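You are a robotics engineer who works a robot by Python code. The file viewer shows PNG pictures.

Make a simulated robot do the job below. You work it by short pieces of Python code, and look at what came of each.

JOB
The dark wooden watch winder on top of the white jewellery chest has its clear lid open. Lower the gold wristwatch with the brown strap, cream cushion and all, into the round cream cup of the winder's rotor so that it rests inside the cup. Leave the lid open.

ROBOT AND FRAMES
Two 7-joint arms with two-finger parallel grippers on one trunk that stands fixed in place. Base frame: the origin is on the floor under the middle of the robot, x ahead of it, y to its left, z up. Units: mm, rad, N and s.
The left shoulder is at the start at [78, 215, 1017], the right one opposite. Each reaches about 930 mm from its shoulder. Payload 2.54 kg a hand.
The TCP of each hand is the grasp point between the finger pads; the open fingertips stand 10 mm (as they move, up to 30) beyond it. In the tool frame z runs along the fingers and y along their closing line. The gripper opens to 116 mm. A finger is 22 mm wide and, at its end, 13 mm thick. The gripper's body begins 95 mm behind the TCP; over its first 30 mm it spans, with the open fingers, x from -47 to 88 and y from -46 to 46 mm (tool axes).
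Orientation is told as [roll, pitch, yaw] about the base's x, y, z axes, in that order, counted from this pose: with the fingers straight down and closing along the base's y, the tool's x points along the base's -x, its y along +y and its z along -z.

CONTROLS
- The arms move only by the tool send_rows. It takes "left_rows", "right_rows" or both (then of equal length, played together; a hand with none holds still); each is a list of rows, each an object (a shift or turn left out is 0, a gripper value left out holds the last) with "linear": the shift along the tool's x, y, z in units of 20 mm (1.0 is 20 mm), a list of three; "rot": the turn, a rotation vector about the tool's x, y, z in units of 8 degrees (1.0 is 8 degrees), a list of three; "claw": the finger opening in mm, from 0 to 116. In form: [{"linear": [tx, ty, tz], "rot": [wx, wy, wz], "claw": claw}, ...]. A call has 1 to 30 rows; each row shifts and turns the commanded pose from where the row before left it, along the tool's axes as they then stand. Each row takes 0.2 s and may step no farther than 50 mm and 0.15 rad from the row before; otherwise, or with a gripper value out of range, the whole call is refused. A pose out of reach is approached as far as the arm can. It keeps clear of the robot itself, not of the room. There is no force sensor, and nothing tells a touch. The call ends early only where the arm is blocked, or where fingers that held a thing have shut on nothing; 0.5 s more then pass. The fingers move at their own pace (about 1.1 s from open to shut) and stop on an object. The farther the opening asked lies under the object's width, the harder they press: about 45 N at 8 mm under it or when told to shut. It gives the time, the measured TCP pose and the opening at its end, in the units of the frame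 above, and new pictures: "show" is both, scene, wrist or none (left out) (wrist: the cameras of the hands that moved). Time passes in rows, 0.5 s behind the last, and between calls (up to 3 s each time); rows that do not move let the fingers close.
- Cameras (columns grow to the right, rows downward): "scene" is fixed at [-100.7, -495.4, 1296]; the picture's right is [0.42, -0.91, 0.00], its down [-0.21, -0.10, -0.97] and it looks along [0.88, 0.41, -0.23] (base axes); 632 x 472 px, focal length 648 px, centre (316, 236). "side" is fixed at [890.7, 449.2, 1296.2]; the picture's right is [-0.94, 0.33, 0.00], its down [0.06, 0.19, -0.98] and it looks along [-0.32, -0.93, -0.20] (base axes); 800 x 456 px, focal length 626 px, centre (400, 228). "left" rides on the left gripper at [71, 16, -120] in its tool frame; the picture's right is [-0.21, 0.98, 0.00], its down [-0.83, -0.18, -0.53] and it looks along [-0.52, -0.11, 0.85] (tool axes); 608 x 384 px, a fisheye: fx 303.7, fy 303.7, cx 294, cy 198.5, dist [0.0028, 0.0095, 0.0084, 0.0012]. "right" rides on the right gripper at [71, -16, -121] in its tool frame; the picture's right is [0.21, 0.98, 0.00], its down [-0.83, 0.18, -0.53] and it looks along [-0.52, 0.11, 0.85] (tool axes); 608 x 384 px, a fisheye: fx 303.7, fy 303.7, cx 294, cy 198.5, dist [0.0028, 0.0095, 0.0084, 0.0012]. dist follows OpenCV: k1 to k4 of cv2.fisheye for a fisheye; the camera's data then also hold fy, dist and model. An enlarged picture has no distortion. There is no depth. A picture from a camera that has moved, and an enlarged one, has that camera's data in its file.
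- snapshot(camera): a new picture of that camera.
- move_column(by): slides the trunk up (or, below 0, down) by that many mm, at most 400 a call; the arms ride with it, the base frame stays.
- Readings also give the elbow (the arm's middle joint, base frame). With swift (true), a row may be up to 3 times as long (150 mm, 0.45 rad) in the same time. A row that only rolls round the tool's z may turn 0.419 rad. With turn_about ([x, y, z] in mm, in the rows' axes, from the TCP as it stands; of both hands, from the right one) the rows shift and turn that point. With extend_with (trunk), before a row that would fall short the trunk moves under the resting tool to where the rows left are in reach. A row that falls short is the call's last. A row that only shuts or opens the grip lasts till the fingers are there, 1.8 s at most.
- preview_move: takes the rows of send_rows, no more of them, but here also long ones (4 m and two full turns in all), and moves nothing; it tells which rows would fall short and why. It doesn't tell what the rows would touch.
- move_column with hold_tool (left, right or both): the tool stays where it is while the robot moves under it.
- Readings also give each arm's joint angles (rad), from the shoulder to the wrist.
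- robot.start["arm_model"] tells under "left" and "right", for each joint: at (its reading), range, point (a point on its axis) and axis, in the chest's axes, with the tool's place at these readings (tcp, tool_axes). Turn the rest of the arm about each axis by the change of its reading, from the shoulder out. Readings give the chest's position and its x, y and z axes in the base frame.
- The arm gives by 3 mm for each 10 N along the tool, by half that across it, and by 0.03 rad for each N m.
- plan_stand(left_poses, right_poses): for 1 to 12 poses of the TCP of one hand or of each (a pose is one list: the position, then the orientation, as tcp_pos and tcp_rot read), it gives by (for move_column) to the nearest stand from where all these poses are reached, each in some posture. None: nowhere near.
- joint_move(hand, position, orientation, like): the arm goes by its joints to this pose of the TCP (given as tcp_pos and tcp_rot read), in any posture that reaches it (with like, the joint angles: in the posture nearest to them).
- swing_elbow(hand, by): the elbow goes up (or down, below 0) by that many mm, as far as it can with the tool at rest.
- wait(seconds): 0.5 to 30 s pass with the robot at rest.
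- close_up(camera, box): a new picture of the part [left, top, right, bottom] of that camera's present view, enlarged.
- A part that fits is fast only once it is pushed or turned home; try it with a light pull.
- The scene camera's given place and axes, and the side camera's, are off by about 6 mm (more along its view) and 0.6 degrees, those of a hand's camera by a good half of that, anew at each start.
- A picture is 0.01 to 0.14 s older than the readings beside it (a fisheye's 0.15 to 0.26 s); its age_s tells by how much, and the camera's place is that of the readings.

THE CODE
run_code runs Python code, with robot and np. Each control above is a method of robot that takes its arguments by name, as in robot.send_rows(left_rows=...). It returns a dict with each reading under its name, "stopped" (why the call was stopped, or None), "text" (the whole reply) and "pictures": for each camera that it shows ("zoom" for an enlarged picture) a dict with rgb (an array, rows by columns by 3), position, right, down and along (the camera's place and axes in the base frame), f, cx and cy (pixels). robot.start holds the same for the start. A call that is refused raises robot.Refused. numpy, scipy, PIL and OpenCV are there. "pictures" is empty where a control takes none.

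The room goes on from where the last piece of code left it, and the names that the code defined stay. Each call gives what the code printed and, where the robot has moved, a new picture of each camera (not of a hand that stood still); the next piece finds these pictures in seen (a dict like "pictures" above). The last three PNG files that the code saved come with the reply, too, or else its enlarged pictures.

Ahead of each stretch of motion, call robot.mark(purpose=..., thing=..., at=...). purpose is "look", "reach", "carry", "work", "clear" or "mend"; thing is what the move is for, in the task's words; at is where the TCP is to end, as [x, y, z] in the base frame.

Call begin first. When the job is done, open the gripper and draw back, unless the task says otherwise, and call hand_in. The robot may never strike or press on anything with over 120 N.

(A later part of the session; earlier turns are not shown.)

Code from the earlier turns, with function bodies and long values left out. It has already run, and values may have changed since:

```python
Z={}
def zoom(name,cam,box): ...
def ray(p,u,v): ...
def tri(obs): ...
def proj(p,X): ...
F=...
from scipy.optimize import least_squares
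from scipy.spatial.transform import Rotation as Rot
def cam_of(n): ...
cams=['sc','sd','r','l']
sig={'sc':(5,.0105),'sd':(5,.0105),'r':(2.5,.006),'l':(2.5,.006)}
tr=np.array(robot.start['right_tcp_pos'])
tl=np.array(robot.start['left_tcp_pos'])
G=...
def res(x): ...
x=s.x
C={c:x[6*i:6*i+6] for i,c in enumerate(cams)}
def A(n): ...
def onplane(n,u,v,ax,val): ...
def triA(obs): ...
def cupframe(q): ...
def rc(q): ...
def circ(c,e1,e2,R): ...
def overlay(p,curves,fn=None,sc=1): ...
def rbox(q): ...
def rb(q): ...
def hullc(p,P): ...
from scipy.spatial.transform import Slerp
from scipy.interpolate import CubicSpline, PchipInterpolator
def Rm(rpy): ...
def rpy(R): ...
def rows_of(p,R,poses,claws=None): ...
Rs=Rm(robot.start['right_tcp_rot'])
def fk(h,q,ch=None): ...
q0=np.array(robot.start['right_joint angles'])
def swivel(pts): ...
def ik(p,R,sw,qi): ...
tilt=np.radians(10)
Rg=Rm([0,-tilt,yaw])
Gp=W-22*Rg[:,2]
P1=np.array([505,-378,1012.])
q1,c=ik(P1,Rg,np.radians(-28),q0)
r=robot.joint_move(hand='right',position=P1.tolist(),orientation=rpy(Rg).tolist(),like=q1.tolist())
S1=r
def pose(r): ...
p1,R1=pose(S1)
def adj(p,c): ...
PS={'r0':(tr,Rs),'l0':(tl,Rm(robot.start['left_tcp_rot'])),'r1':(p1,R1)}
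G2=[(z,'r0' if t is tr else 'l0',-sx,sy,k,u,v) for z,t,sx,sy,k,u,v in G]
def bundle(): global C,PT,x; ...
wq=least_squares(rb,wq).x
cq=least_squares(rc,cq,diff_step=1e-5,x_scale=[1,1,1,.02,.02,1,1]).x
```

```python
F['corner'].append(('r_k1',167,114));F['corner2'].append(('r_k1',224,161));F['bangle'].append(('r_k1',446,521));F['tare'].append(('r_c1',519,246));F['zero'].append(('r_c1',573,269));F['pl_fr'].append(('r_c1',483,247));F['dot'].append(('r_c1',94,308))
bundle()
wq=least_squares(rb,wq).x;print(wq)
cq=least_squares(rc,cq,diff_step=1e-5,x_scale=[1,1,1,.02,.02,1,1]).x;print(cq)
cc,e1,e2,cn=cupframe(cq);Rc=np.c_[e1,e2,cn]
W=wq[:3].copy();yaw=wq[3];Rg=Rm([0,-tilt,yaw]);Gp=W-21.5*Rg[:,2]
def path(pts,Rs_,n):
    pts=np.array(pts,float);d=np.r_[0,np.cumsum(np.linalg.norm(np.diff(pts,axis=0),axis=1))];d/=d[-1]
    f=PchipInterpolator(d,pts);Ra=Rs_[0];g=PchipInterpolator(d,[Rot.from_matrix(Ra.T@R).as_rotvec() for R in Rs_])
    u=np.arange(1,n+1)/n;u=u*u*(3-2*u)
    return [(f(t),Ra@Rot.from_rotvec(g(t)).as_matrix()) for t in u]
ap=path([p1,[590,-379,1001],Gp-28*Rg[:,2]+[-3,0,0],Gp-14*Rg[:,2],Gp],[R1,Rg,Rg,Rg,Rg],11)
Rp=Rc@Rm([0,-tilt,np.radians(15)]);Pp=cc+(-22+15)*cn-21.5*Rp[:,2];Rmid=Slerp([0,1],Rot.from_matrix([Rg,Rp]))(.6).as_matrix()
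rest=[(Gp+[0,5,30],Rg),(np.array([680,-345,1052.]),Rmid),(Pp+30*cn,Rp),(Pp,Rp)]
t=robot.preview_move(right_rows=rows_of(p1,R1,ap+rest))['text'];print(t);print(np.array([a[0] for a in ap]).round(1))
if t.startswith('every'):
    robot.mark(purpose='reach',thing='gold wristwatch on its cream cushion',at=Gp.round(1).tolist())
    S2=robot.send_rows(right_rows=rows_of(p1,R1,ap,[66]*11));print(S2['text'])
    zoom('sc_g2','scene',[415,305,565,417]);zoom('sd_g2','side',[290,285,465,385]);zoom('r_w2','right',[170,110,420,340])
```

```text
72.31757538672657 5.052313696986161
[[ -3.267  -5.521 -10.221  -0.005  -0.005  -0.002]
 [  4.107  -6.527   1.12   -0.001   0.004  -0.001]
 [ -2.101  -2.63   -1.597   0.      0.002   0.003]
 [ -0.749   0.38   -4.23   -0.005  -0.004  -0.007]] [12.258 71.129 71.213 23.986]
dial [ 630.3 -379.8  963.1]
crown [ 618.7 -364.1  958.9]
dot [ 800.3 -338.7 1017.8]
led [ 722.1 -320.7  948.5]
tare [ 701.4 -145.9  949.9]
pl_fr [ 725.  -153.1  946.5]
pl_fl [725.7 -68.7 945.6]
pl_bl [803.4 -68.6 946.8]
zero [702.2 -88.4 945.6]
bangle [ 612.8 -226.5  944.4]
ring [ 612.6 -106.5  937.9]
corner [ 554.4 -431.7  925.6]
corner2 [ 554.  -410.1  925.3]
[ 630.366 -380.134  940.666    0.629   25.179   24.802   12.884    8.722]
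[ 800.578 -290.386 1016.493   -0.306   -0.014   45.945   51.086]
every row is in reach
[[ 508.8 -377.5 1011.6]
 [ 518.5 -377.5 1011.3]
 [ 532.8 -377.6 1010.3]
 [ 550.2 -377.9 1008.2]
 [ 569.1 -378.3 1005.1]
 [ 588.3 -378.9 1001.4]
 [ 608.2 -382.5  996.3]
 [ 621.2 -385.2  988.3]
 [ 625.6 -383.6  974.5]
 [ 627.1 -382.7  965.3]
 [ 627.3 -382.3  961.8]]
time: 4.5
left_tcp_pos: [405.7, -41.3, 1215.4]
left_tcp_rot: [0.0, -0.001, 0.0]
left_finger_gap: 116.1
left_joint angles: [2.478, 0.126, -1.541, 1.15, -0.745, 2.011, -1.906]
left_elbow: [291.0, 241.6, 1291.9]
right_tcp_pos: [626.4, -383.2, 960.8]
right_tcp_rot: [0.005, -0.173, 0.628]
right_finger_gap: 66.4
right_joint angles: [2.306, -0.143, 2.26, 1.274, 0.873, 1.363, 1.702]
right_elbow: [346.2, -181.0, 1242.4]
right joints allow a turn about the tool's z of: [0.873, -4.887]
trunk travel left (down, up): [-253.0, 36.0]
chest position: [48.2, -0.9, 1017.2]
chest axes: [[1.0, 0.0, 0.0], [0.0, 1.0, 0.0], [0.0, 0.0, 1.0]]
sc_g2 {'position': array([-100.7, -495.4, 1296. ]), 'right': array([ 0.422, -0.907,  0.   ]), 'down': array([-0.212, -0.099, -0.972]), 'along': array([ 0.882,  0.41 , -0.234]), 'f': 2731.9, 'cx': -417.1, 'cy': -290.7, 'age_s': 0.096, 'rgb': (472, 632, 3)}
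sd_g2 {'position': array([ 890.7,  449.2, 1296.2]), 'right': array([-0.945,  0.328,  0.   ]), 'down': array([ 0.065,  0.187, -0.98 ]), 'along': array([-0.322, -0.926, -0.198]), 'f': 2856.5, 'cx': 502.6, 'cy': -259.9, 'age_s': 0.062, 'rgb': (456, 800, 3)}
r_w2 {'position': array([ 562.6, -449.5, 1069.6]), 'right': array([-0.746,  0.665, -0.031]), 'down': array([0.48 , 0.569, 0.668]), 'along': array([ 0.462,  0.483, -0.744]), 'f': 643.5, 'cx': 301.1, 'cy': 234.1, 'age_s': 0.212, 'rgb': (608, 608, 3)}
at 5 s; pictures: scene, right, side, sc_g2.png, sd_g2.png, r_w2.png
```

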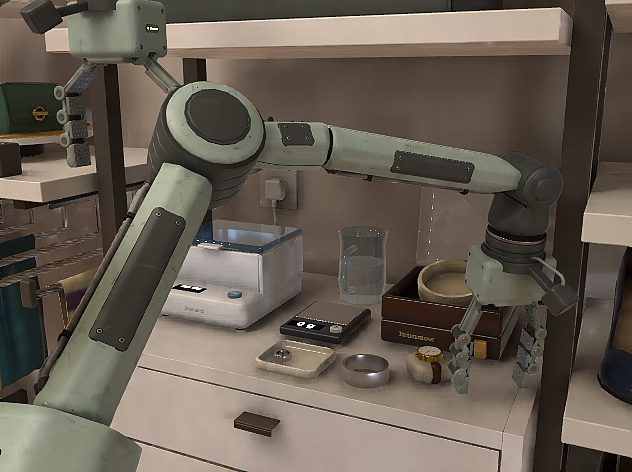

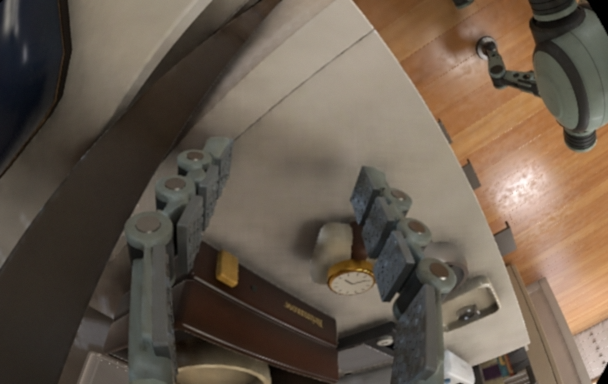

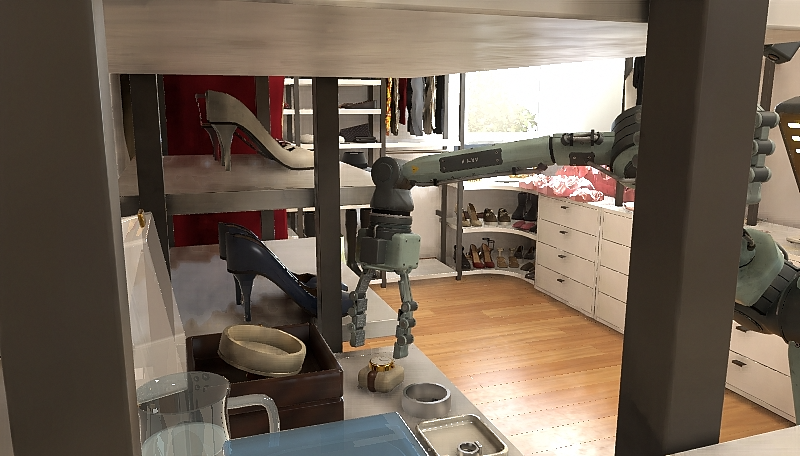

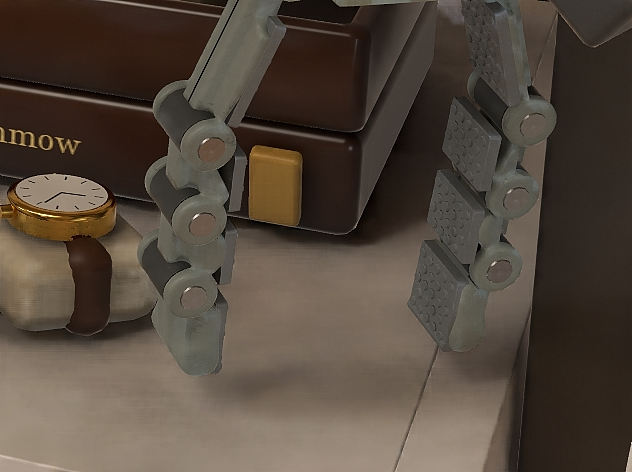

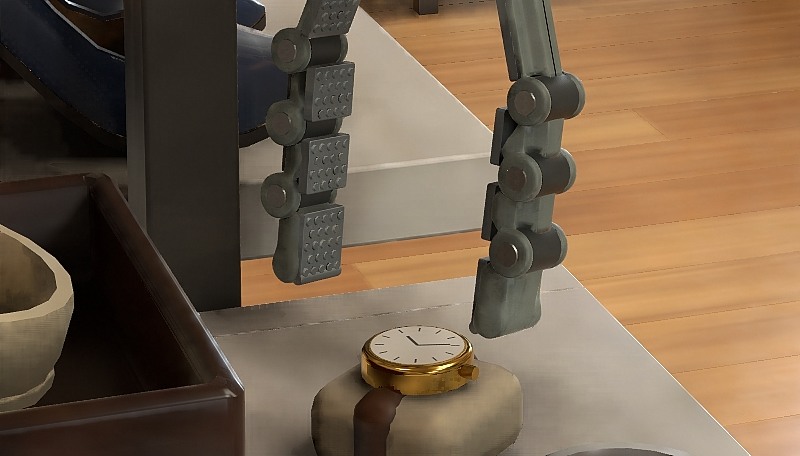

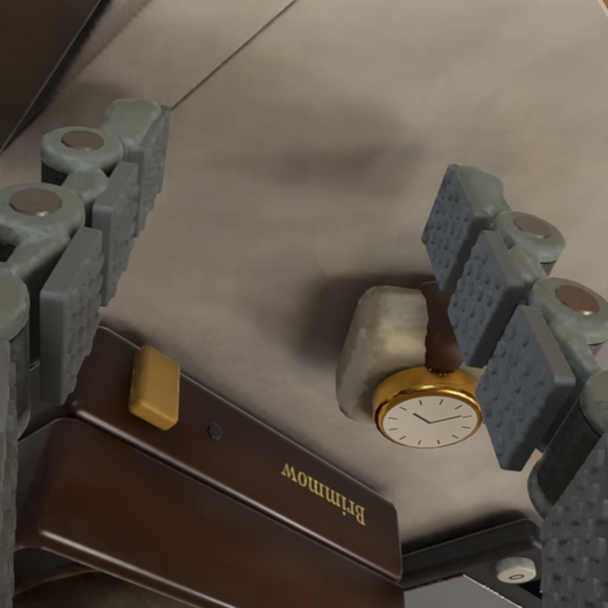

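```python
zoom('sc_w3','scene',[375,325,480,403]);zoom('sd_w3','side',[315,340,448,416]);zoom('l_w3','left',[140,190,250,300])
print(triA([('sc_g2',62,193),('sd_g2',416,344),('r_w2',429,422)]), triA([('r_w2',214,431),('sc_c',332,408)]))
```

```text
sc_w3 {'position': array([-100.7, -495.4, 1296. ]), 'right': array([ 0.422, -0.907,  0.   ]), 'down': array([-0.212, -0.099, -0.972]), 'along': array([ 0.882,  0.41 , -0.234]), 'f': 3902.8, 'cx': -355.1, 'cy': -534.4, 'age_s': 0.096, 'rgb': (472, 632, 3)}
sd_w3 {'position': array([ 890.7,  449.2, 1296.2]), 'right': array([-0.945,  0.328,  0.   ]), 'down': array([ 0.065,  0.187, -0.98 ]), 'along': array([-0.322, -0.926, -0.198]), 'f': 3758.5, 'cx': 511.0, 'cy': -672.0, 'age_s': 0.062, 'rgb': (456, 800, 3)}
l_w3 {'position': array([ 334.9,  -26.2, 1335.8]), 'right': array([ 0.213,  0.977, -0.   ]), 'down': array([ 0.826, -0.18 ,  0.535]), 'along': array([ 0.522, -0.114, -0.845]), 'f': 1407.3, 'cx': 813.4, 'cy': 57.3, 'age_s': 0.234, 'rgb': (608, 608, 3)}
(array([ 649.5, -300.5,  962.4]), [1.1, 0.7, 1.4]) (array([ 727.8, -320.3,  944.9]), [1.0, 1.0])
at 5 s; pictures: sc_w3.png, sd_w3.png, l_w3.png
```

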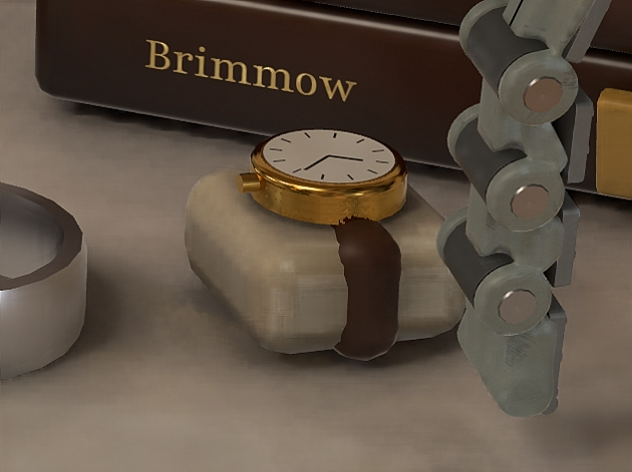

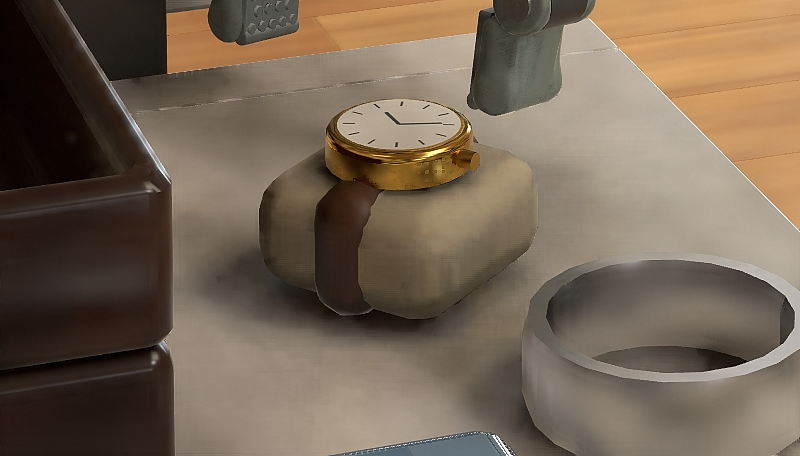

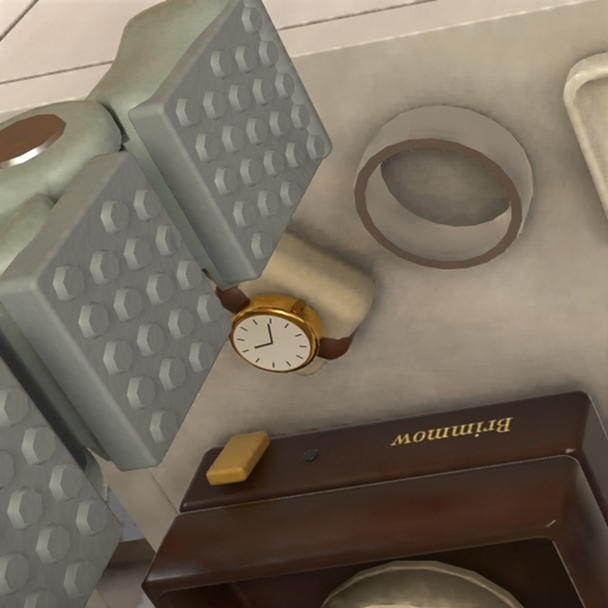

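```python
p2,R2=pose(S2)
F['bangle']=F['bangle'][:4]
F['dial2']=[('sc_w3',329,156),('sd_w3',399,124),('r_w2',429,422),('l_w3',273,343)]
F['led']+= [('r_w2',214,431),('l_w3',310,455)]
J={}
for nm,a,b in[('L0',(211,151),(578,298)),('L1',(202,225),(532,225)),('R0',(533,127),(35,201)),('R1',(516,200),(81,140))]:
    F[nm]=[('sc_g2',)+a,('r_w2',)+b]
bundle()
for nm in('L0','L1','R0','R1'):print(nm,R2.T@(PT[nm]-p2))
```

```text
417.50348161876747 8.960104608656144
[[ -4.843  -3.622 -10.378   0.002  -0.002   0.007]
 [  1.261 -17.131   7.172  -0.01    0.01    0.   ]
 [  3.429   7.712  -9.714   0.018  -0.      0.023]
 [  1.862   2.335  -3.726  -0.01   -0.007   0.005]] [10.768 71.094 72.897 23.961]
dial [ 628.5 -378.1  967.2]
crown [ 617.1 -362.1  963.2]
dot [ 797.  -339.9 1022.1]
led [ 720.1 -320.4  953.4]
tare [ 700.  -146.2  956.2]
pl_fr [ 723.6 -153.7  952.4]
pl_fl [725.3 -69.9 952.3]
pl_bl [802.3 -71.  953.2]
zero [701.5 -89.1 952.2]
bangle [ 612.1 -224.6  950.6]
ring [ 612.8 -105.6  944.8]
corner [ 552.2 -428.7  928.9]
corner2 [ 551.9 -406.7  929.1]
dial2 [ 647.5 -297.7  968.7]
L0 [ 580.  -359.4 1012.2]
L1 [ 582.5 -357.7  990.2]
R0 [ 614.1 -435.1 1023.2]
R1 [ 621.2 -431.7  998.8]
L0 [ 14.398  46.817 -54.434]
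L1 [ 15.164  46.592 -32.277]
R0 [ 29.078 -34.408 -68.564]
R1 [ 25.679 -35.937 -43.277]
at 5 s; pictures: none, as the robot has not moved
```

```python
for nm in('L0','L1','R0','R1'):F.pop(nm)
PS['r2']=(p2,R2);GAP={'r0':116,'l0':116,'r1':116,'r2':66.4}
for z,sx,sy,L in[('sc_g2',1,1,[(211,151),(202,225),(195,299)]),('sc_g2',1,-1,[(533,127),(516,200),(499,272)]),('sd_g2',-1,1,[(525,102),(516,178),(507,254)]),('sd_g2',-1,-1,[(287,51),(282,123),(277,196)]),('r_w2',1,1,[None,(578,298),(532,225)]),('r_w2',1,-1,[None,(35,201),(81,140)])]:
    for k,uv in enumerate(L):
        if uv:G2.append((z,'r2',sx,sy,k)+uv)
def joint(g,gap,sx,sy,k):
    y=g[1]-(116-gap)/2;adv=np.sqrt(g[4]**2-(y-29.7)**2)-np.sqrt(g[4]**2-(g[1]-29.7)**2)
    return np.array([sx*g[0],sy*y,-(g[2]-k*g[3])+adv])
def bundle():
    global C,x,PT,gg
    names=list(F);ps_=list(PS)
    def res(x):
        C={c:x[6*i:6*i+6] for i,c in enumerate(cams)};g=x[24:29];n=len(ps_);D=x[29:29+6*n].reshape(-1,6);P=x[29+6*n:].reshape(-1,3);r=[]
        AA={z:adj(Z[z],C[cam_of(z)]) for z in Z}
        for z in AA:
            if cam_of(z) in 'rl':
                i=int(np.argmin([np.linalg.norm(PS[k][0]+PS[k][1]@[71,0,-121]-Z[z]['position']) for k in ps_]));t=PS[ps_[i]][0];Q=Rot.from_rotvec(D[i,3:]).as_matrix();p=AA[z]
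                p['position']=t+D[i,:3]+Q@(p['position']-t)
                for k in('right','down','along'):p[k]=Q@p[k]
        for c in cams: r+=list(C[c][:3]/sig[c][0]/[1,1,1.5])+list(C[c][3:]/sig[c][1])
        r+=list((D/[.8,.8,.8,.004,.004,.004]).ravel())
        for X,n in zip(P,names):
            for z,u,v in F[n]:
                p=AA[z];r+=list((proj(p,X)-[u,v])/p['f']*np.linalg.norm(X-p['position'])/0.5)
        for z,ps,sx,sy,k,u,v in G2:
            t,R=PS[ps];d=D[ps_.index(ps)];X=t+d[:3]+Rot.from_rotvec(d[3:]).as_matrix()@R@joint(g,GAP[ps],sx,sy,k);p=AA[z];r+=list((proj(p,X)-[u,v])/p['f']*np.linalg.norm(X-p['position'])/0.8)
        r+=[(g[0]-12)/2,(g[4]-53)/3]
        return np.array(r)
    s=least_squares(res,np.r_[np.zeros(24),12,70,67,24,53,np.zeros(6*len(ps_)),np.concatenate([tri(F[n])[0] for n in names])],x_scale='jac');x=s.x
    gg=x[24:29];print(s.cost,np.abs(s.fun).max());print(x[:24].reshape(4,6),gg);print(x[29:29+6*len(ps_)].reshape(-1,6))
    PT=dict(zip(names,x[29+6*len(ps_):].reshape(-1,3)))
    for n in names:print(n,PT[n].round(1))
    C={c:x[6*i:6*i+6] for i,c in enumerate(cams)}
bundle()
sil={'sc_w3':[(185,235),(187,200),(200,178),(225,170),(420,198),(440,220),(450,328),(415,340),(315,352),(280,353),(255,338),(220,300),(190,265)],
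'sd_w3':[(259,225),(262,195),(285,173),(320,152),(485,145),(520,157),(535,180),(538,215),(532,248),(490,282),(440,315),(410,319),(380,312),(300,288),(272,275),(260,252)],
'r_w2':[(336,375),(346,335),(360,298),(375,286),(410,288),(338,402),(352,419)],
'l_w3':[(290,233),(330,253),(365,273),(375,293),(365,320)]}
s=least_squares(rb,np.r_[649,-300,wq[2:]]);wq=s.x;print(wq,np.degrees(wq[3]),s.fun.std())
cq=least_squares(rc,cq,diff_step=1e-5,x_scale=[1,1,1,.02,.02,1,1]).x;print(cq)
zb=PT['bangle'][2];print('bangle r',[np.linalg.norm(onplane('l_w3',u,v,2,zb)-PT['bangle']).round(1) for u,v in[(354,195),(524,212),(445,269),(380,245),(430,138)]])
for nm,n,u,v,sx in[('L','sc_g2',218,375,1),('R','sc_g2',446,351,1),('L','sd_g2',485,339,-1),('R','sd_g2',298,285,-1)]:
    o,d=ray(A(n),u,v);o=R2.T@(o-p2);d=R2.T@d;print(nm,o+d*(sx*11-o[0])/d[0])
print('winder front top',triA([('sc_c',492,289),('r_c',124,168),('sd_c',566,77)]),triA([('sc_c',33,219),('r_c',543,222),('sd_c',700,274)]))
```

```text
31.95218464852666 1.8879438563617947
[[-3.649 -2.665 -8.224 -0.005 -0.004 -0.001]
 [-0.986 -2.53  -0.3    0.     0.008 -0.   ]
 [-0.63  -2.005  2.909  0.001 -0.002  0.007]
 [-0.251  1.575 -1.734 -0.003 -0.001 -0.004]] [11.988 71.237 68.281 23.986 55.34 ]
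[[ 0.664 -0.056 -0.689  0.    -0.001  0.004]
 [-0.181  0.333  0.246 -0.002 -0.     0.001]
 [-0.238 -0.694  0.029 -0.002  0.002 -0.007]
 [-0.159  0.381  0.261  0.001 -0.001  0.002]]
dial [ 631.8 -379.2  960. ]
crown [ 620.3 -363.4  955.8]
dot [ 802.4 -338.8 1014.3]
led [ 724.9 -320.4  944.5]
tare [ 705.2 -145.2  945.6]
pl_fr [ 729.  -152.5  942.1]
pl_fl [729.3 -67.8 941.5]
pl_bl [807.1 -67.7 942.7]
zero [706.7 -87.4 941. ]
bangle [ 615.  -225.4  942. ]
ring [ 615.3 -105.8  934.4]
corner [ 555.6 -430.3  922.9]
corner2 [ 555.3 -408.7  922.6]
dial2 [ 651.  -299.   959.7]
[ 650.739 -299.485  937.38     0.685   25.876   25.136   12.944    9.936] 39.239601923107195 0.4150095370728747
[ 802.702 -290.78  1012.896   -0.305   -0.014   45.94    51.077]
bangle r [np.float64(29.9), np.float64(30.3), np.float64(30.2), np.float64(30.6), np.float64(29.5)]
L [11.    34.614 23.355]
R [ 11.    -34.457  22.175]
L [-11.     40.323  24.021]
R [-11.    -34.067  23.047]
winder front top (array([ 730.6, -373.7,  995.4]), [2.7, 2.2, 1.3]) (array([ 728. , -209.4,  996.1]), [1.3, 1.3, 0.1])
at 5 s; pictures: none, as the robot has not moved
```

```python
cc,e1,e2,cn=cupframe(cq);Rc=np.c_[e1,e2,cn]
W=np.array([650.9,-299.3,937.4]);yaw=wq[3];tilt=np.radians(11);Rg=Rm([0,-tilt,yaw]);Gp=W-20*Rg[:,2]
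pc,Rcmd=ap[-1]
ap2=path([pc,pc+[0,4,22],(pc+Gp)/2+[-2,-2,42],Gp-27*Rg[:,2]+[0,-1.5,0],Gp-15*Rg[:,2],Gp],[Rcmd,Rcmd,Rg,Rg,Rg,Rg],13)
Rp=Rc@Rm([0,-tilt,np.radians(15)]);Pp=cc+(-22+15)*cn-20*Rp[:,2];Rmid=Slerp([0,1],Rot.from_matrix([Rg,Rp]))(.4).as_matrix()
rest=[(Gp+[0,0,30],Rg),(np.array([680,-300,1045.]),Rmid),(Pp+30*cn,Rp),(Pp,Rp)]
t=robot.preview_move(right_rows=rows_of(pc,Rcmd,ap2+rest))['text'];print(t);print(np.array([a[0] for a in ap2]).round(1),rpy(Rg))
if t.startswith('every'):
    robot.mark(purpose='mend',thing='gold wristwatch on its cream cushion',at=Gp.round(1).tolist())
    S3=robot.send_rows(right_rows=rows_of(pc,Rcmd,ap2,[63]*13));print(S3['text'])
    zoom('sc_g3','scene',[355,300,505,412]);zoom('sd_g3','side',[295,315,470,415]);zoom('r_w3','right',[170,80,420,310])
```

```text
every row is in reach
[[ 627.3 -382.3  964.4]
 [ 627.3 -381.6  971.4]
 [ 627.3 -379.6  980.5]
 [ 627.9 -374.8  988.5]
 [ 630.8 -362.8  996.4]
 [ 634.8 -347.4 1001.2]
 [ 638.  -332.6  999.6]
 [ 641.  -317.4  993.2]
 [ 643.6 -307.4  985.1]
 [ 645.3 -304.   974.6]
 [ 646.7 -302.5  965.3]
 [ 647.6 -301.9  959.2]
 [ 647.9 -301.7  957. ]] [-0.    -0.192  0.685]
time: 7.4
left_tcp_pos: [405.7, -41.3, 1215.3]
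left_tcp_rot: [0.0, -0.001, 0.0]
left_finger_gap: 116.1
left_joint angles: [2.477, 0.126, -1.541, 1.154, -0.745, 2.007, -1.906]
left_elbow: [291.0, 241.6, 1291.9]
right_tcp_pos: [647.6, -303.0, 956.3]
right_tcp_rot: [0.009, -0.189, 0.681]
right_finger_gap: 63.1
right_joint angles: [2.325, -0.253, 2.363, 1.295, 0.895, 1.33, 1.777]
right_elbow: [338.1, -140.2, 1241.5]
right joints allow a turn about the tool's z of: [0.0, -4.887]
trunk travel left (down, up): [-253.0, 36.0]
chest position: [47.4, 0.2, 1017.6]
chest axes: [[1.0, 0.0, 0.0], [0.0, 1.0, 0.0], [0.0, 0.0, 1.0]]
sc_g3 {'position': array([-100.7, -495.4, 1296. ]), 'right': array([ 0.422, -0.907,  0.   ]), 'down': array([-0.212, -0.099, -0.972]), 'along': array([ 0.882,  0.41 , -0.234]), 'f': 2731.9, 'cx': -164.3, 'cy': -269.6, 'age_s': 0.053, 'rgb': (472, 632, 3)}
sd_g3 {'position': array([ 890.7,  449.2, 1296.2]), 'right': array([-0.945,  0.328,  0.   ]), 'down': array([ 0.065,  0.187, -0.98 ]), 'along': array([-0.322, -0.926, -0.198]), 'f': 2856.5, 'cx': 479.8, 'cy': -396.7, 'age_s': 0.086, 'rgb': (456, 800, 3)}
r_w3 {'position': array([ 586.9, -373.1, 1060.5]), 'right': array([-0.779,  0.626, -0.033]), 'down': array([0.441, 0.585, 0.681]), 'along': array([ 0.446,  0.516, -0.731]), 'f': 659.7, 'cx': 301.0, 'cy': 313.3, 'age_s': 0.203, 'rgb': (608, 608, 3)}
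at 7 s; pictures: scene, right, side, sc_g3.png, sd_g3.png, r_w3.png
```

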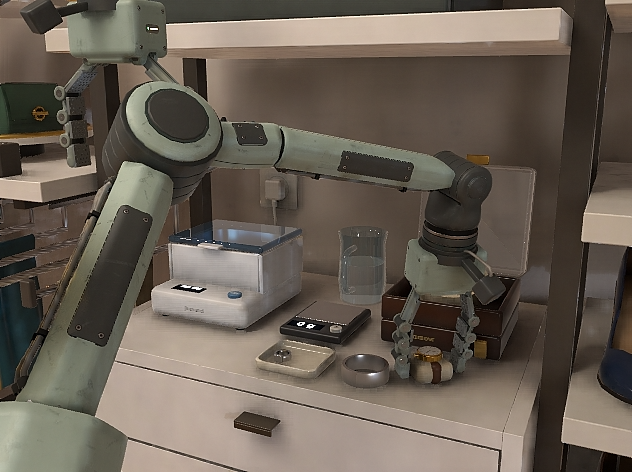

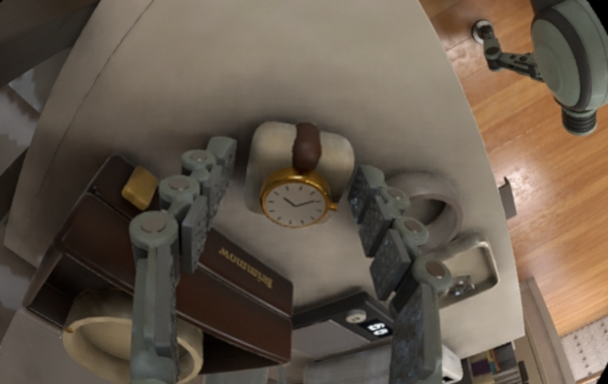

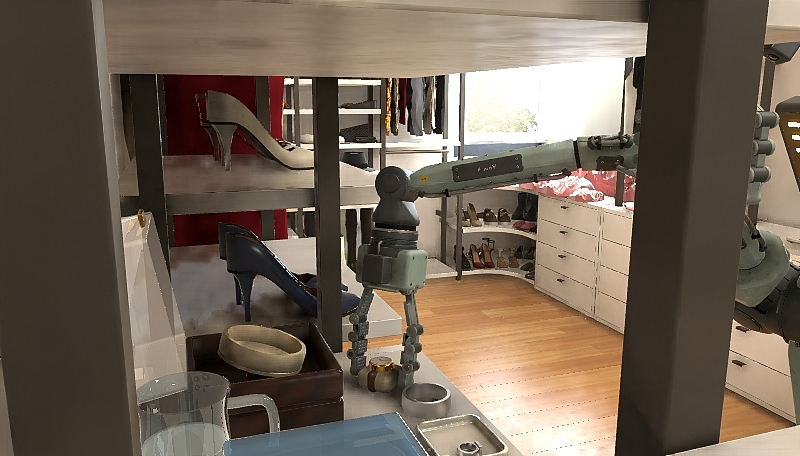

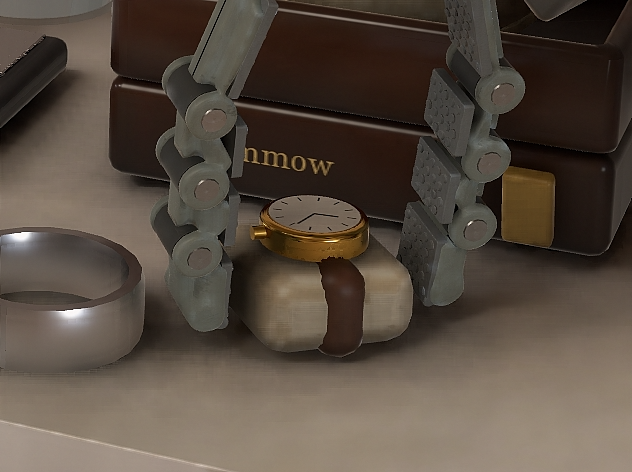

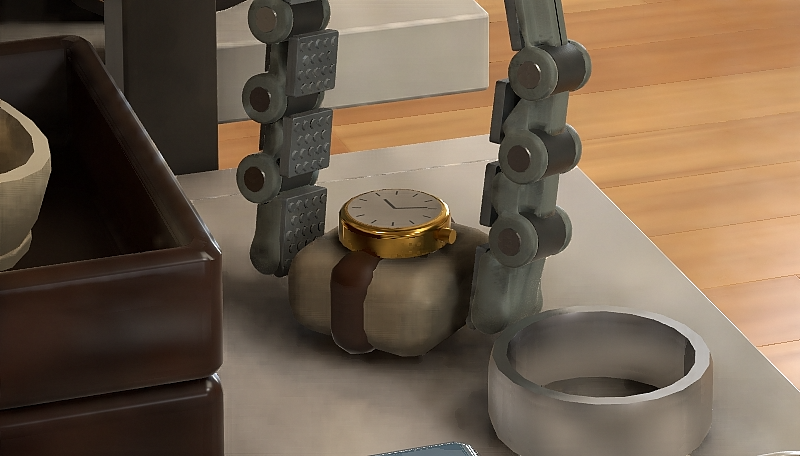

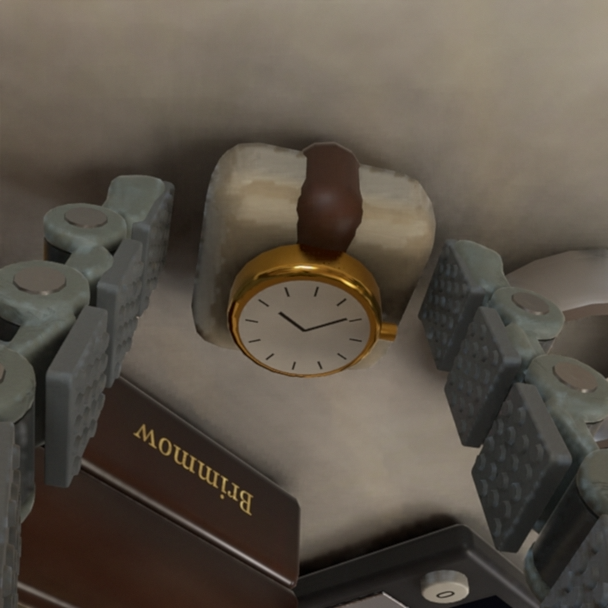

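```python
robot.mark(purpose='reach',thing='gold wristwatch on its cream cushion',at=Gp.round(1).tolist())
S4=robot.send_rows(right_rows=[{'claw':42}]);print(S4['text'])
p4,R4=pose(S4)
zoom('sc_g4','scene',[355,300,505,412]);zoom('sd_g4','side',[295,315,470,415]);zoom('r_w4','right',[170,80,420,310])
```

```text
time: 8.8
left_tcp_pos: [405.7, -41.3, 1215.4]
left_tcp_rot: [0.0, -0.001, 0.0]
left_finger_gap: 116.1
left_joint angles: [2.477, 0.126, -1.541, 1.154, -0.745, 2.007, -1.906]
left_elbow: [291.0, 241.6, 1291.9]
right_tcp_pos: [647.8, -303.0, 956.4]
right_tcp_rot: [0.007, -0.189, 0.681]
right_finger_gap: 49.6
right_joint angles: [2.325, -0.253, 2.363, 1.295, 0.895, 1.33, 1.777]
right_elbow: [338.1, -140.2, 1241.5]
right joints allow a turn about the tool's z of: [0.0, -4.887]
trunk travel left (down, up): [-253.0, 36.0]
chest position: [47.4, 0.2, 1017.6]
chest axes: [[1.0, 0.0, 0.0], [0.0, 1.0, 0.0], [0.0, 0.0, 1.0]]
sc_g4 {'position': array([-100.7, -495.4, 1296. ]), 'right': array([ 0.422, -0.907,  0.   ]), 'down': array([-0.212, -0.099, -0.972]), 'along': array([ 0.882,  0.41 , -0.234]), 'f': 2731.9, 'cx': -164.3, 'cy': -269.6, 'age_s': 0.049, 'rgb': (472, 632, 3)}
sd_g4 {'position': array([ 890.7,  449.2, 1296.2]), 'right': array([-0.945,  0.328,  0.   ]), 'down': array([ 0.065,  0.187, -0.98 ]), 'along': array([-0.322, -0.926, -0.198]), 'f': 2856.5, 'cx': 479.8, 'cy': -396.7, 'age_s': 0.082, 'rgb': (456, 800, 3)}
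r_w4 {'position': array([ 586.9, -373. , 1060.6]), 'right': array([-0.779,  0.626, -0.034]), 'down': array([0.44 , 0.585, 0.681]), 'along': array([ 0.446,  0.516, -0.731]), 'f': 659.7, 'cx': 301.0, 'cy': 313.3, 'age_s': 0.198, 'rgb': (608, 608, 3)}
at 9 s; pictures: scene, right, side, sc_g4.png, sd_g4.png, r_w4.png
```

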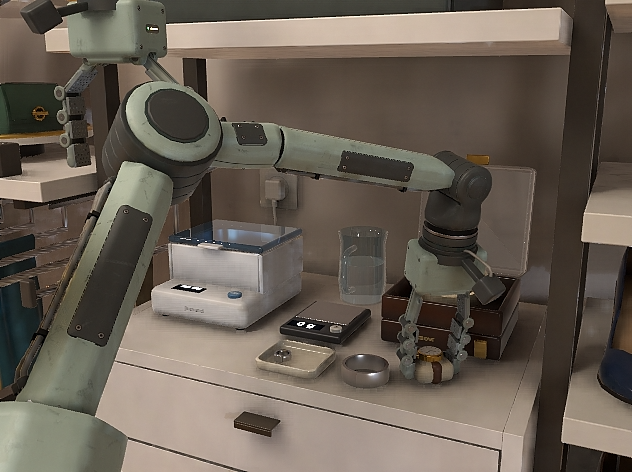

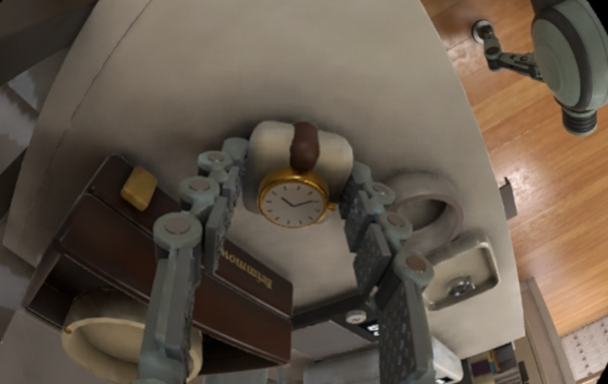

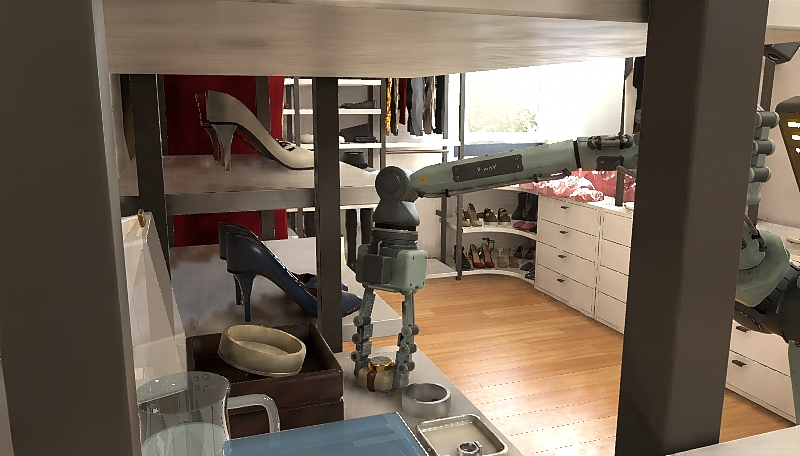

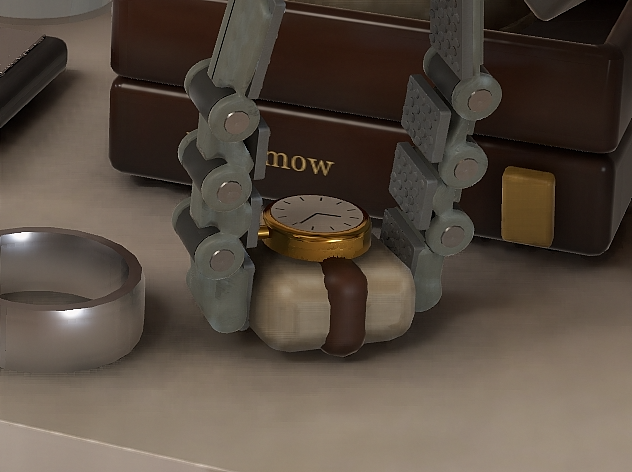

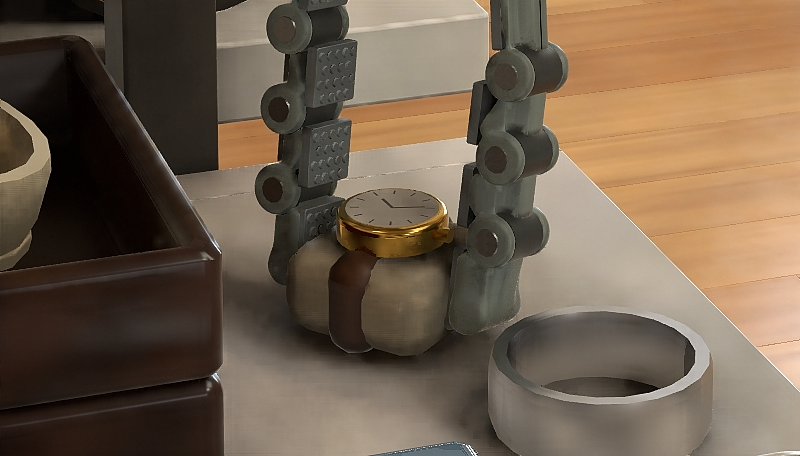

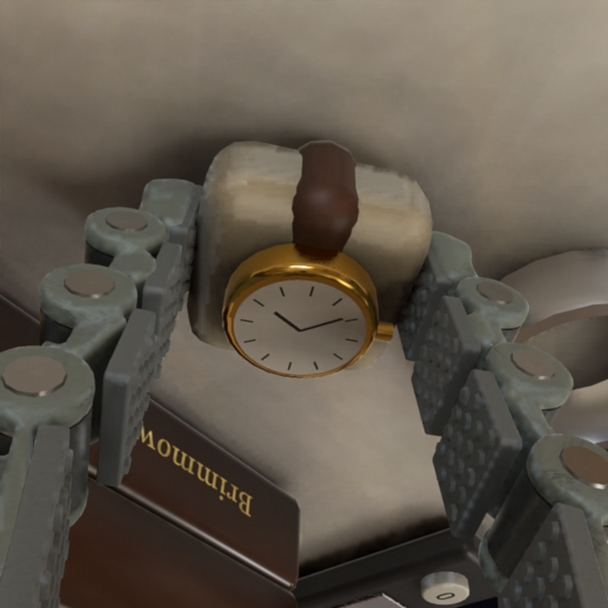

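```python
d4=triA([('sc_g4',317,213),('sd_g4',393,206),('r_w4',301,330)]);print(d4,R4.T@(d4[0]-p4))
off=R4.T@(d4[0]-[0,0,22.3]-p4);print('off',off)
Rrel=R4.T@Rot.from_euler('z',0.681).as_matrix()
Rp=Rc@Rm([0,-tilt,np.radians(25)]);Pp=cc+(-22+14.7)*cn-Rp@off
sl=Slerp([0,1],Rot.from_matrix([Rg,Rp]));pc,Rcmd=ap2[-1]
Pa=Pp+30*cn
ca=path([pc,pc+[3,-1,30],[685,-307,1043],[738,-304,1058],Pa],[Rg,Rg,sl(.3).as_matrix(),sl(.75).as_matrix(),Rp],14)
print(robot.preview_move(right_rows=rows_of(pc,Rcmd,ca+[(Pp,Rp),(Pp+50*cn,Rp),(np.array([700,-330,1070.]),Rp)]))['text'])
L=rbox(np.r_[0,0,0,0,27,25,14.7,8])@Rrel.T+off
q=np.array(S4['right_joint angles']);sw=swivel(fk('right',q)[2]);print(np.degrees(sw))
rim=circ(cc,e1,e2,48.5)
for p,R in ca:
    Pw=p+L@R.T;dx=np.maximum(722-Pw[:,0],0);dz=np.maximum(Pw[:,2]-997,0)
    q,c=ik(p,R,sw,q);pts=fk('right',q)[2]
    print(p.round(),'box',np.hypot(dx,dz).min().round(1),'rim',np.linalg.norm(Pw[:,None]-rim[None],axis=2).min().round(1),pts[3].round(),pts[5].round())
zoom('sc_c4','scene',[375,240,535,360]);zoom('sd_c4','side',[175,305,365,413])
for k in['sd_c4']:
    overlay(A(k),[circ(cc,e1,e2,cq[5]),circ(cc,e1,e2,cq[6]),circ(cc-22*cn,e1,e2,cq[5])],'o_'+k+'.png',1.5)
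```

```text
(array([ 650.6, -300.4,  959.9]), [0.5, 0.1, 0.5]) [-4.402  0.276 -2.72 ]
off [-0.212  0.123 19.183]
every row is in reach
-41.58039272737947
[ 648. -302.  960.] box 37.6 rim 87.0 [ 335. -140. 1243.] [ 613. -330. 1191.]
[ 648. -302.  969.] box 37.2 rim 82.3 [ 334. -142. 1245.] [ 614. -330. 1199.]
[ 650. -302.  981.] box 35.6 rim 75.8 [ 333. -144. 1248.] [ 615. -331. 1212.]
[ 653. -303.  997.] box 32.3 rim 68.5 [ 332. -148. 1250.] [ 618. -332. 1227.]
[ 661. -305. 1015.] box 23.6 rim 59.3 [ 331. -154. 1252.] [ 621. -333. 1245.]
[ 674. -306. 1033.] box 14.3 rim 46.8 [ 332. -161. 1253.] [ 624. -335. 1261.]
[ 689. -307. 1045.] box 17.9 rim 37.2 [ 334. -166. 1252.] [ 629. -335. 1271.]
[ 709. -306. 1053.] box 24.9 rim 29.8 [ 338. -171. 1248.] [ 636. -334. 1275.]
[ 730. -305. 1058.] box 24.2 rim 29.7 [ 343. -176. 1243.] [ 645. -331. 1275.]
[ 748. -303. 1058.] box 23.0 rim 27.6 [ 350. -180. 1236.] [ 655. -327. 1272.]
[ 764. -299. 1057.] box 21.4 rim 20.3 [ 356. -184. 1229.] [ 665. -323. 1268.]
[ 776. -296. 1055.] box 19.1 rim 18.2 [ 362. -188. 1222.] [ 673. -319. 1264.]
[ 784. -294. 1052.] box 17.0 rim 19.3 [ 365. -191. 1217.] [ 679. -316. 1261.]
[ 787. -293. 1052.] box 16.0 rim 20.0 [ 367. -192. 1215.] [ 681. -315. 1260.]
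sc_c4 {'position': array([-100.7, -495.4, 1296. ]), 'right': array([ 0.422, -0.907,  0.   ]), 'down': array([-0.212, -0.099, -0.972]), 'along': array([ 0.882,  0.41 , -0.234]), 'f': 2550.4, 'cx': -230.7, 'cy': -15.7, 'age_s': 0.049, 'rgb': (472, 632, 3)}
sd_c4 {'position': array([ 890.7,  449.2, 1296.2]), 'right': array([-0.945,  0.328,  0.   ]), 'down': array([ 0.065,  0.187, -0.98 ]), 'along': array([-0.322, -0.926, -0.198]), 'f': 2637.6, 'cx': 947.4, 'cy': -323.6, 'age_s': 0.082, 'rgb': (456, 800, 3)}
at 9 s; pictures: scene, side, sc_c4.png, sd_c4.png, o_sd_c4.png
```

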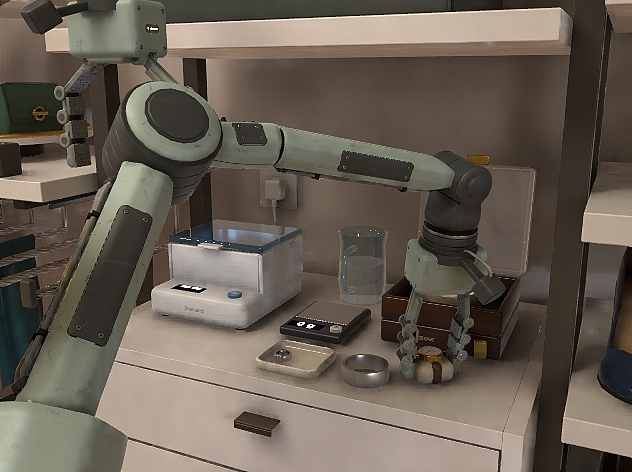

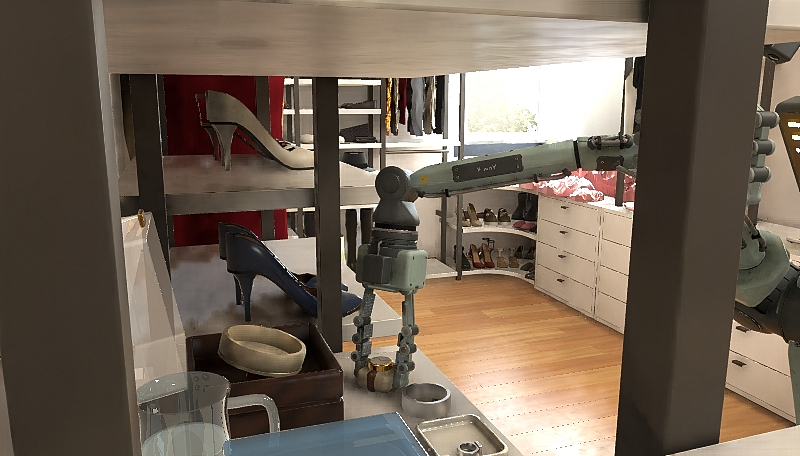

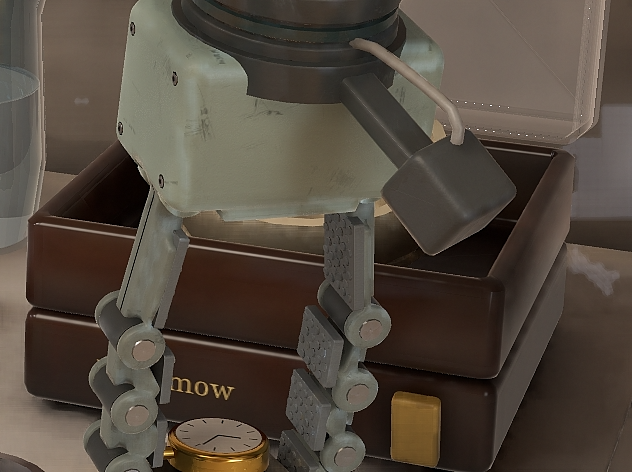

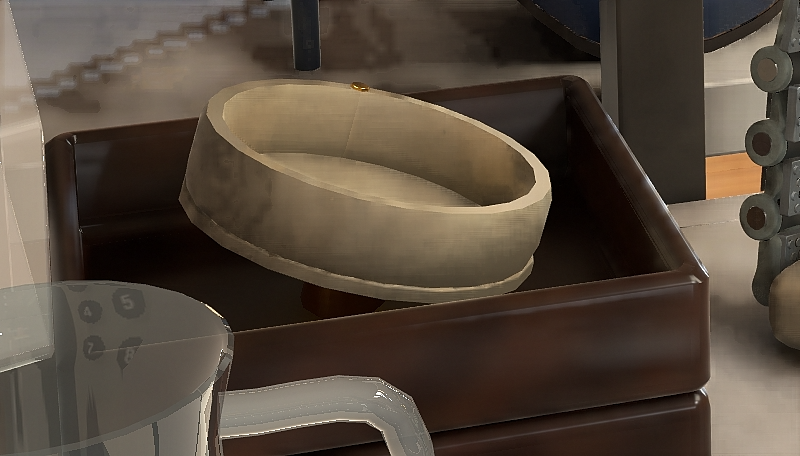

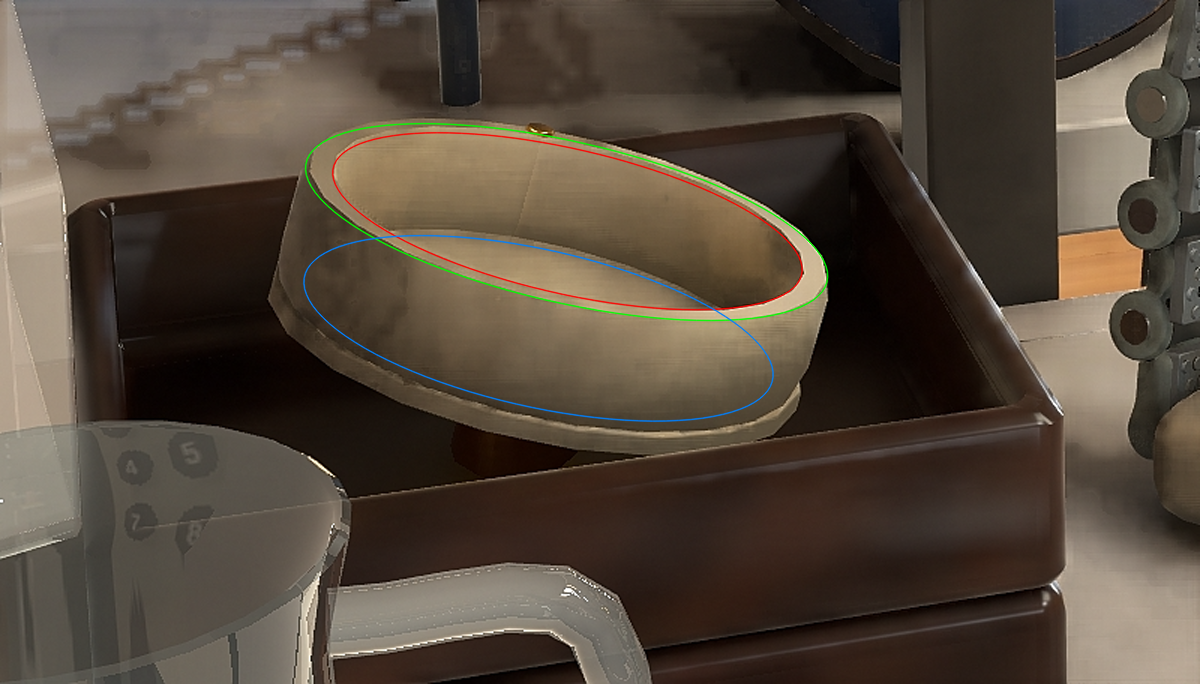

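```python
Pp=cc+(-21+14.7)*cn-Rp@off;Pa=Pp+28*cn
ca=path([pc,pc+[2,-1,30],[681,-307,1043],[738,-304,1058],Pa],[Rg,Rg,sl(.27).as_matrix(),sl(.75).as_matrix(),Rp],14)
t=robot.preview_move(right_rows=rows_of(pc,Rcmd,ca+[(Pp,Rp)]))['text'];print(t)
if t.startswith('every'):
    robot.mark(purpose='carry',thing="gold wristwatch on its cushion, into the winder's cream cup",at=Pp.round(1).tolist())
    S5=robot.send_rows(right_rows=rows_of(pc,Rcmd,ca));print(S5['text']);print(Pa,rpy(Rp))
    p5,R5=pose(S5)
    zoom('sc_g5','scene',[380,205,530,317]);zoom('sd_g5','side',[180,280,355,380]);zoom('r_w5','right',[170,50,420,300])
```

```text
every row is in reach
time: 12.0
left_tcp_pos: [405.8, -41.4, 1215.3]
left_tcp_rot: [0.0, -0.001, 0.0]
left_finger_gap: 116.1
left_joint angles: [2.477, 0.126, -1.541, 1.15, -0.745, 2.009, -1.906]
left_elbow: [291.0, 241.6, 1291.9]
right_tcp_pos: [787.8, -294.3, 1049.8]
right_tcp_rot: [-0.118, -0.46, 0.476]
right_finger_gap: 49.6
right_joint angles: [2.15, -0.138, 2.169, 0.719, 1.127, 1.339, 2.224]
right_elbow: [376.4, -185.6, 1198.5]
right joints allow a turn about the tool's z of: [0.698, -5.236]
trunk travel left (down, up): [-253.0, 36.0]
chest position: [47.9, -0.4, 1016.6]
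chest axes: [[1.0, 0.0, -0.0001], [0.0, 1.0, 0.0001], [0.0001, -0.0001, 1.0]]
[ 787.584 -293.067 1050.588] [-0.125 -0.464  0.479]
sc_g5 {'position': array([-100.7, -495.4, 1296. ]), 'right': array([ 0.422, -0.907,  0.   ]), 'down': array([-0.212, -0.099, -0.972]), 'along': array([ 0.882,  0.41 , -0.234]), 'f': 2731.9, 'cx': -269.7, 'cy': 130.7, 'age_s': 0.039, 'rgb': (472, 632, 3)}
sd_g5 {'position': array([ 890.7,  449.2, 1296.2]), 'right': array([-0.945,  0.328,  0.   ]), 'down': array([ 0.065,  0.187, -0.98 ]), 'along': array([-0.322, -0.926, -0.198]), 'f': 2856.5, 'cx': 1004.2, 'cy': -237.1, 'age_s': 0.072, 'rgb': (456, 800, 3)}
r_w5 {'position': array([ 683.6, -349.9, 1126.1]), 'right': array([-0.571,  0.797, -0.197]), 'down': array([0.347, 0.452, 0.822]), 'along': array([ 0.744,  0.401, -0.534]), 'f': 638.0, 'cx': 301.1, 'cy': 366.8, 'age_s': 0.222, 'rgb': (608, 608, 3)}
at 12 s; pictures: scene, right, side, sc_g5.png, sd_g5.png, r_w5.png
```

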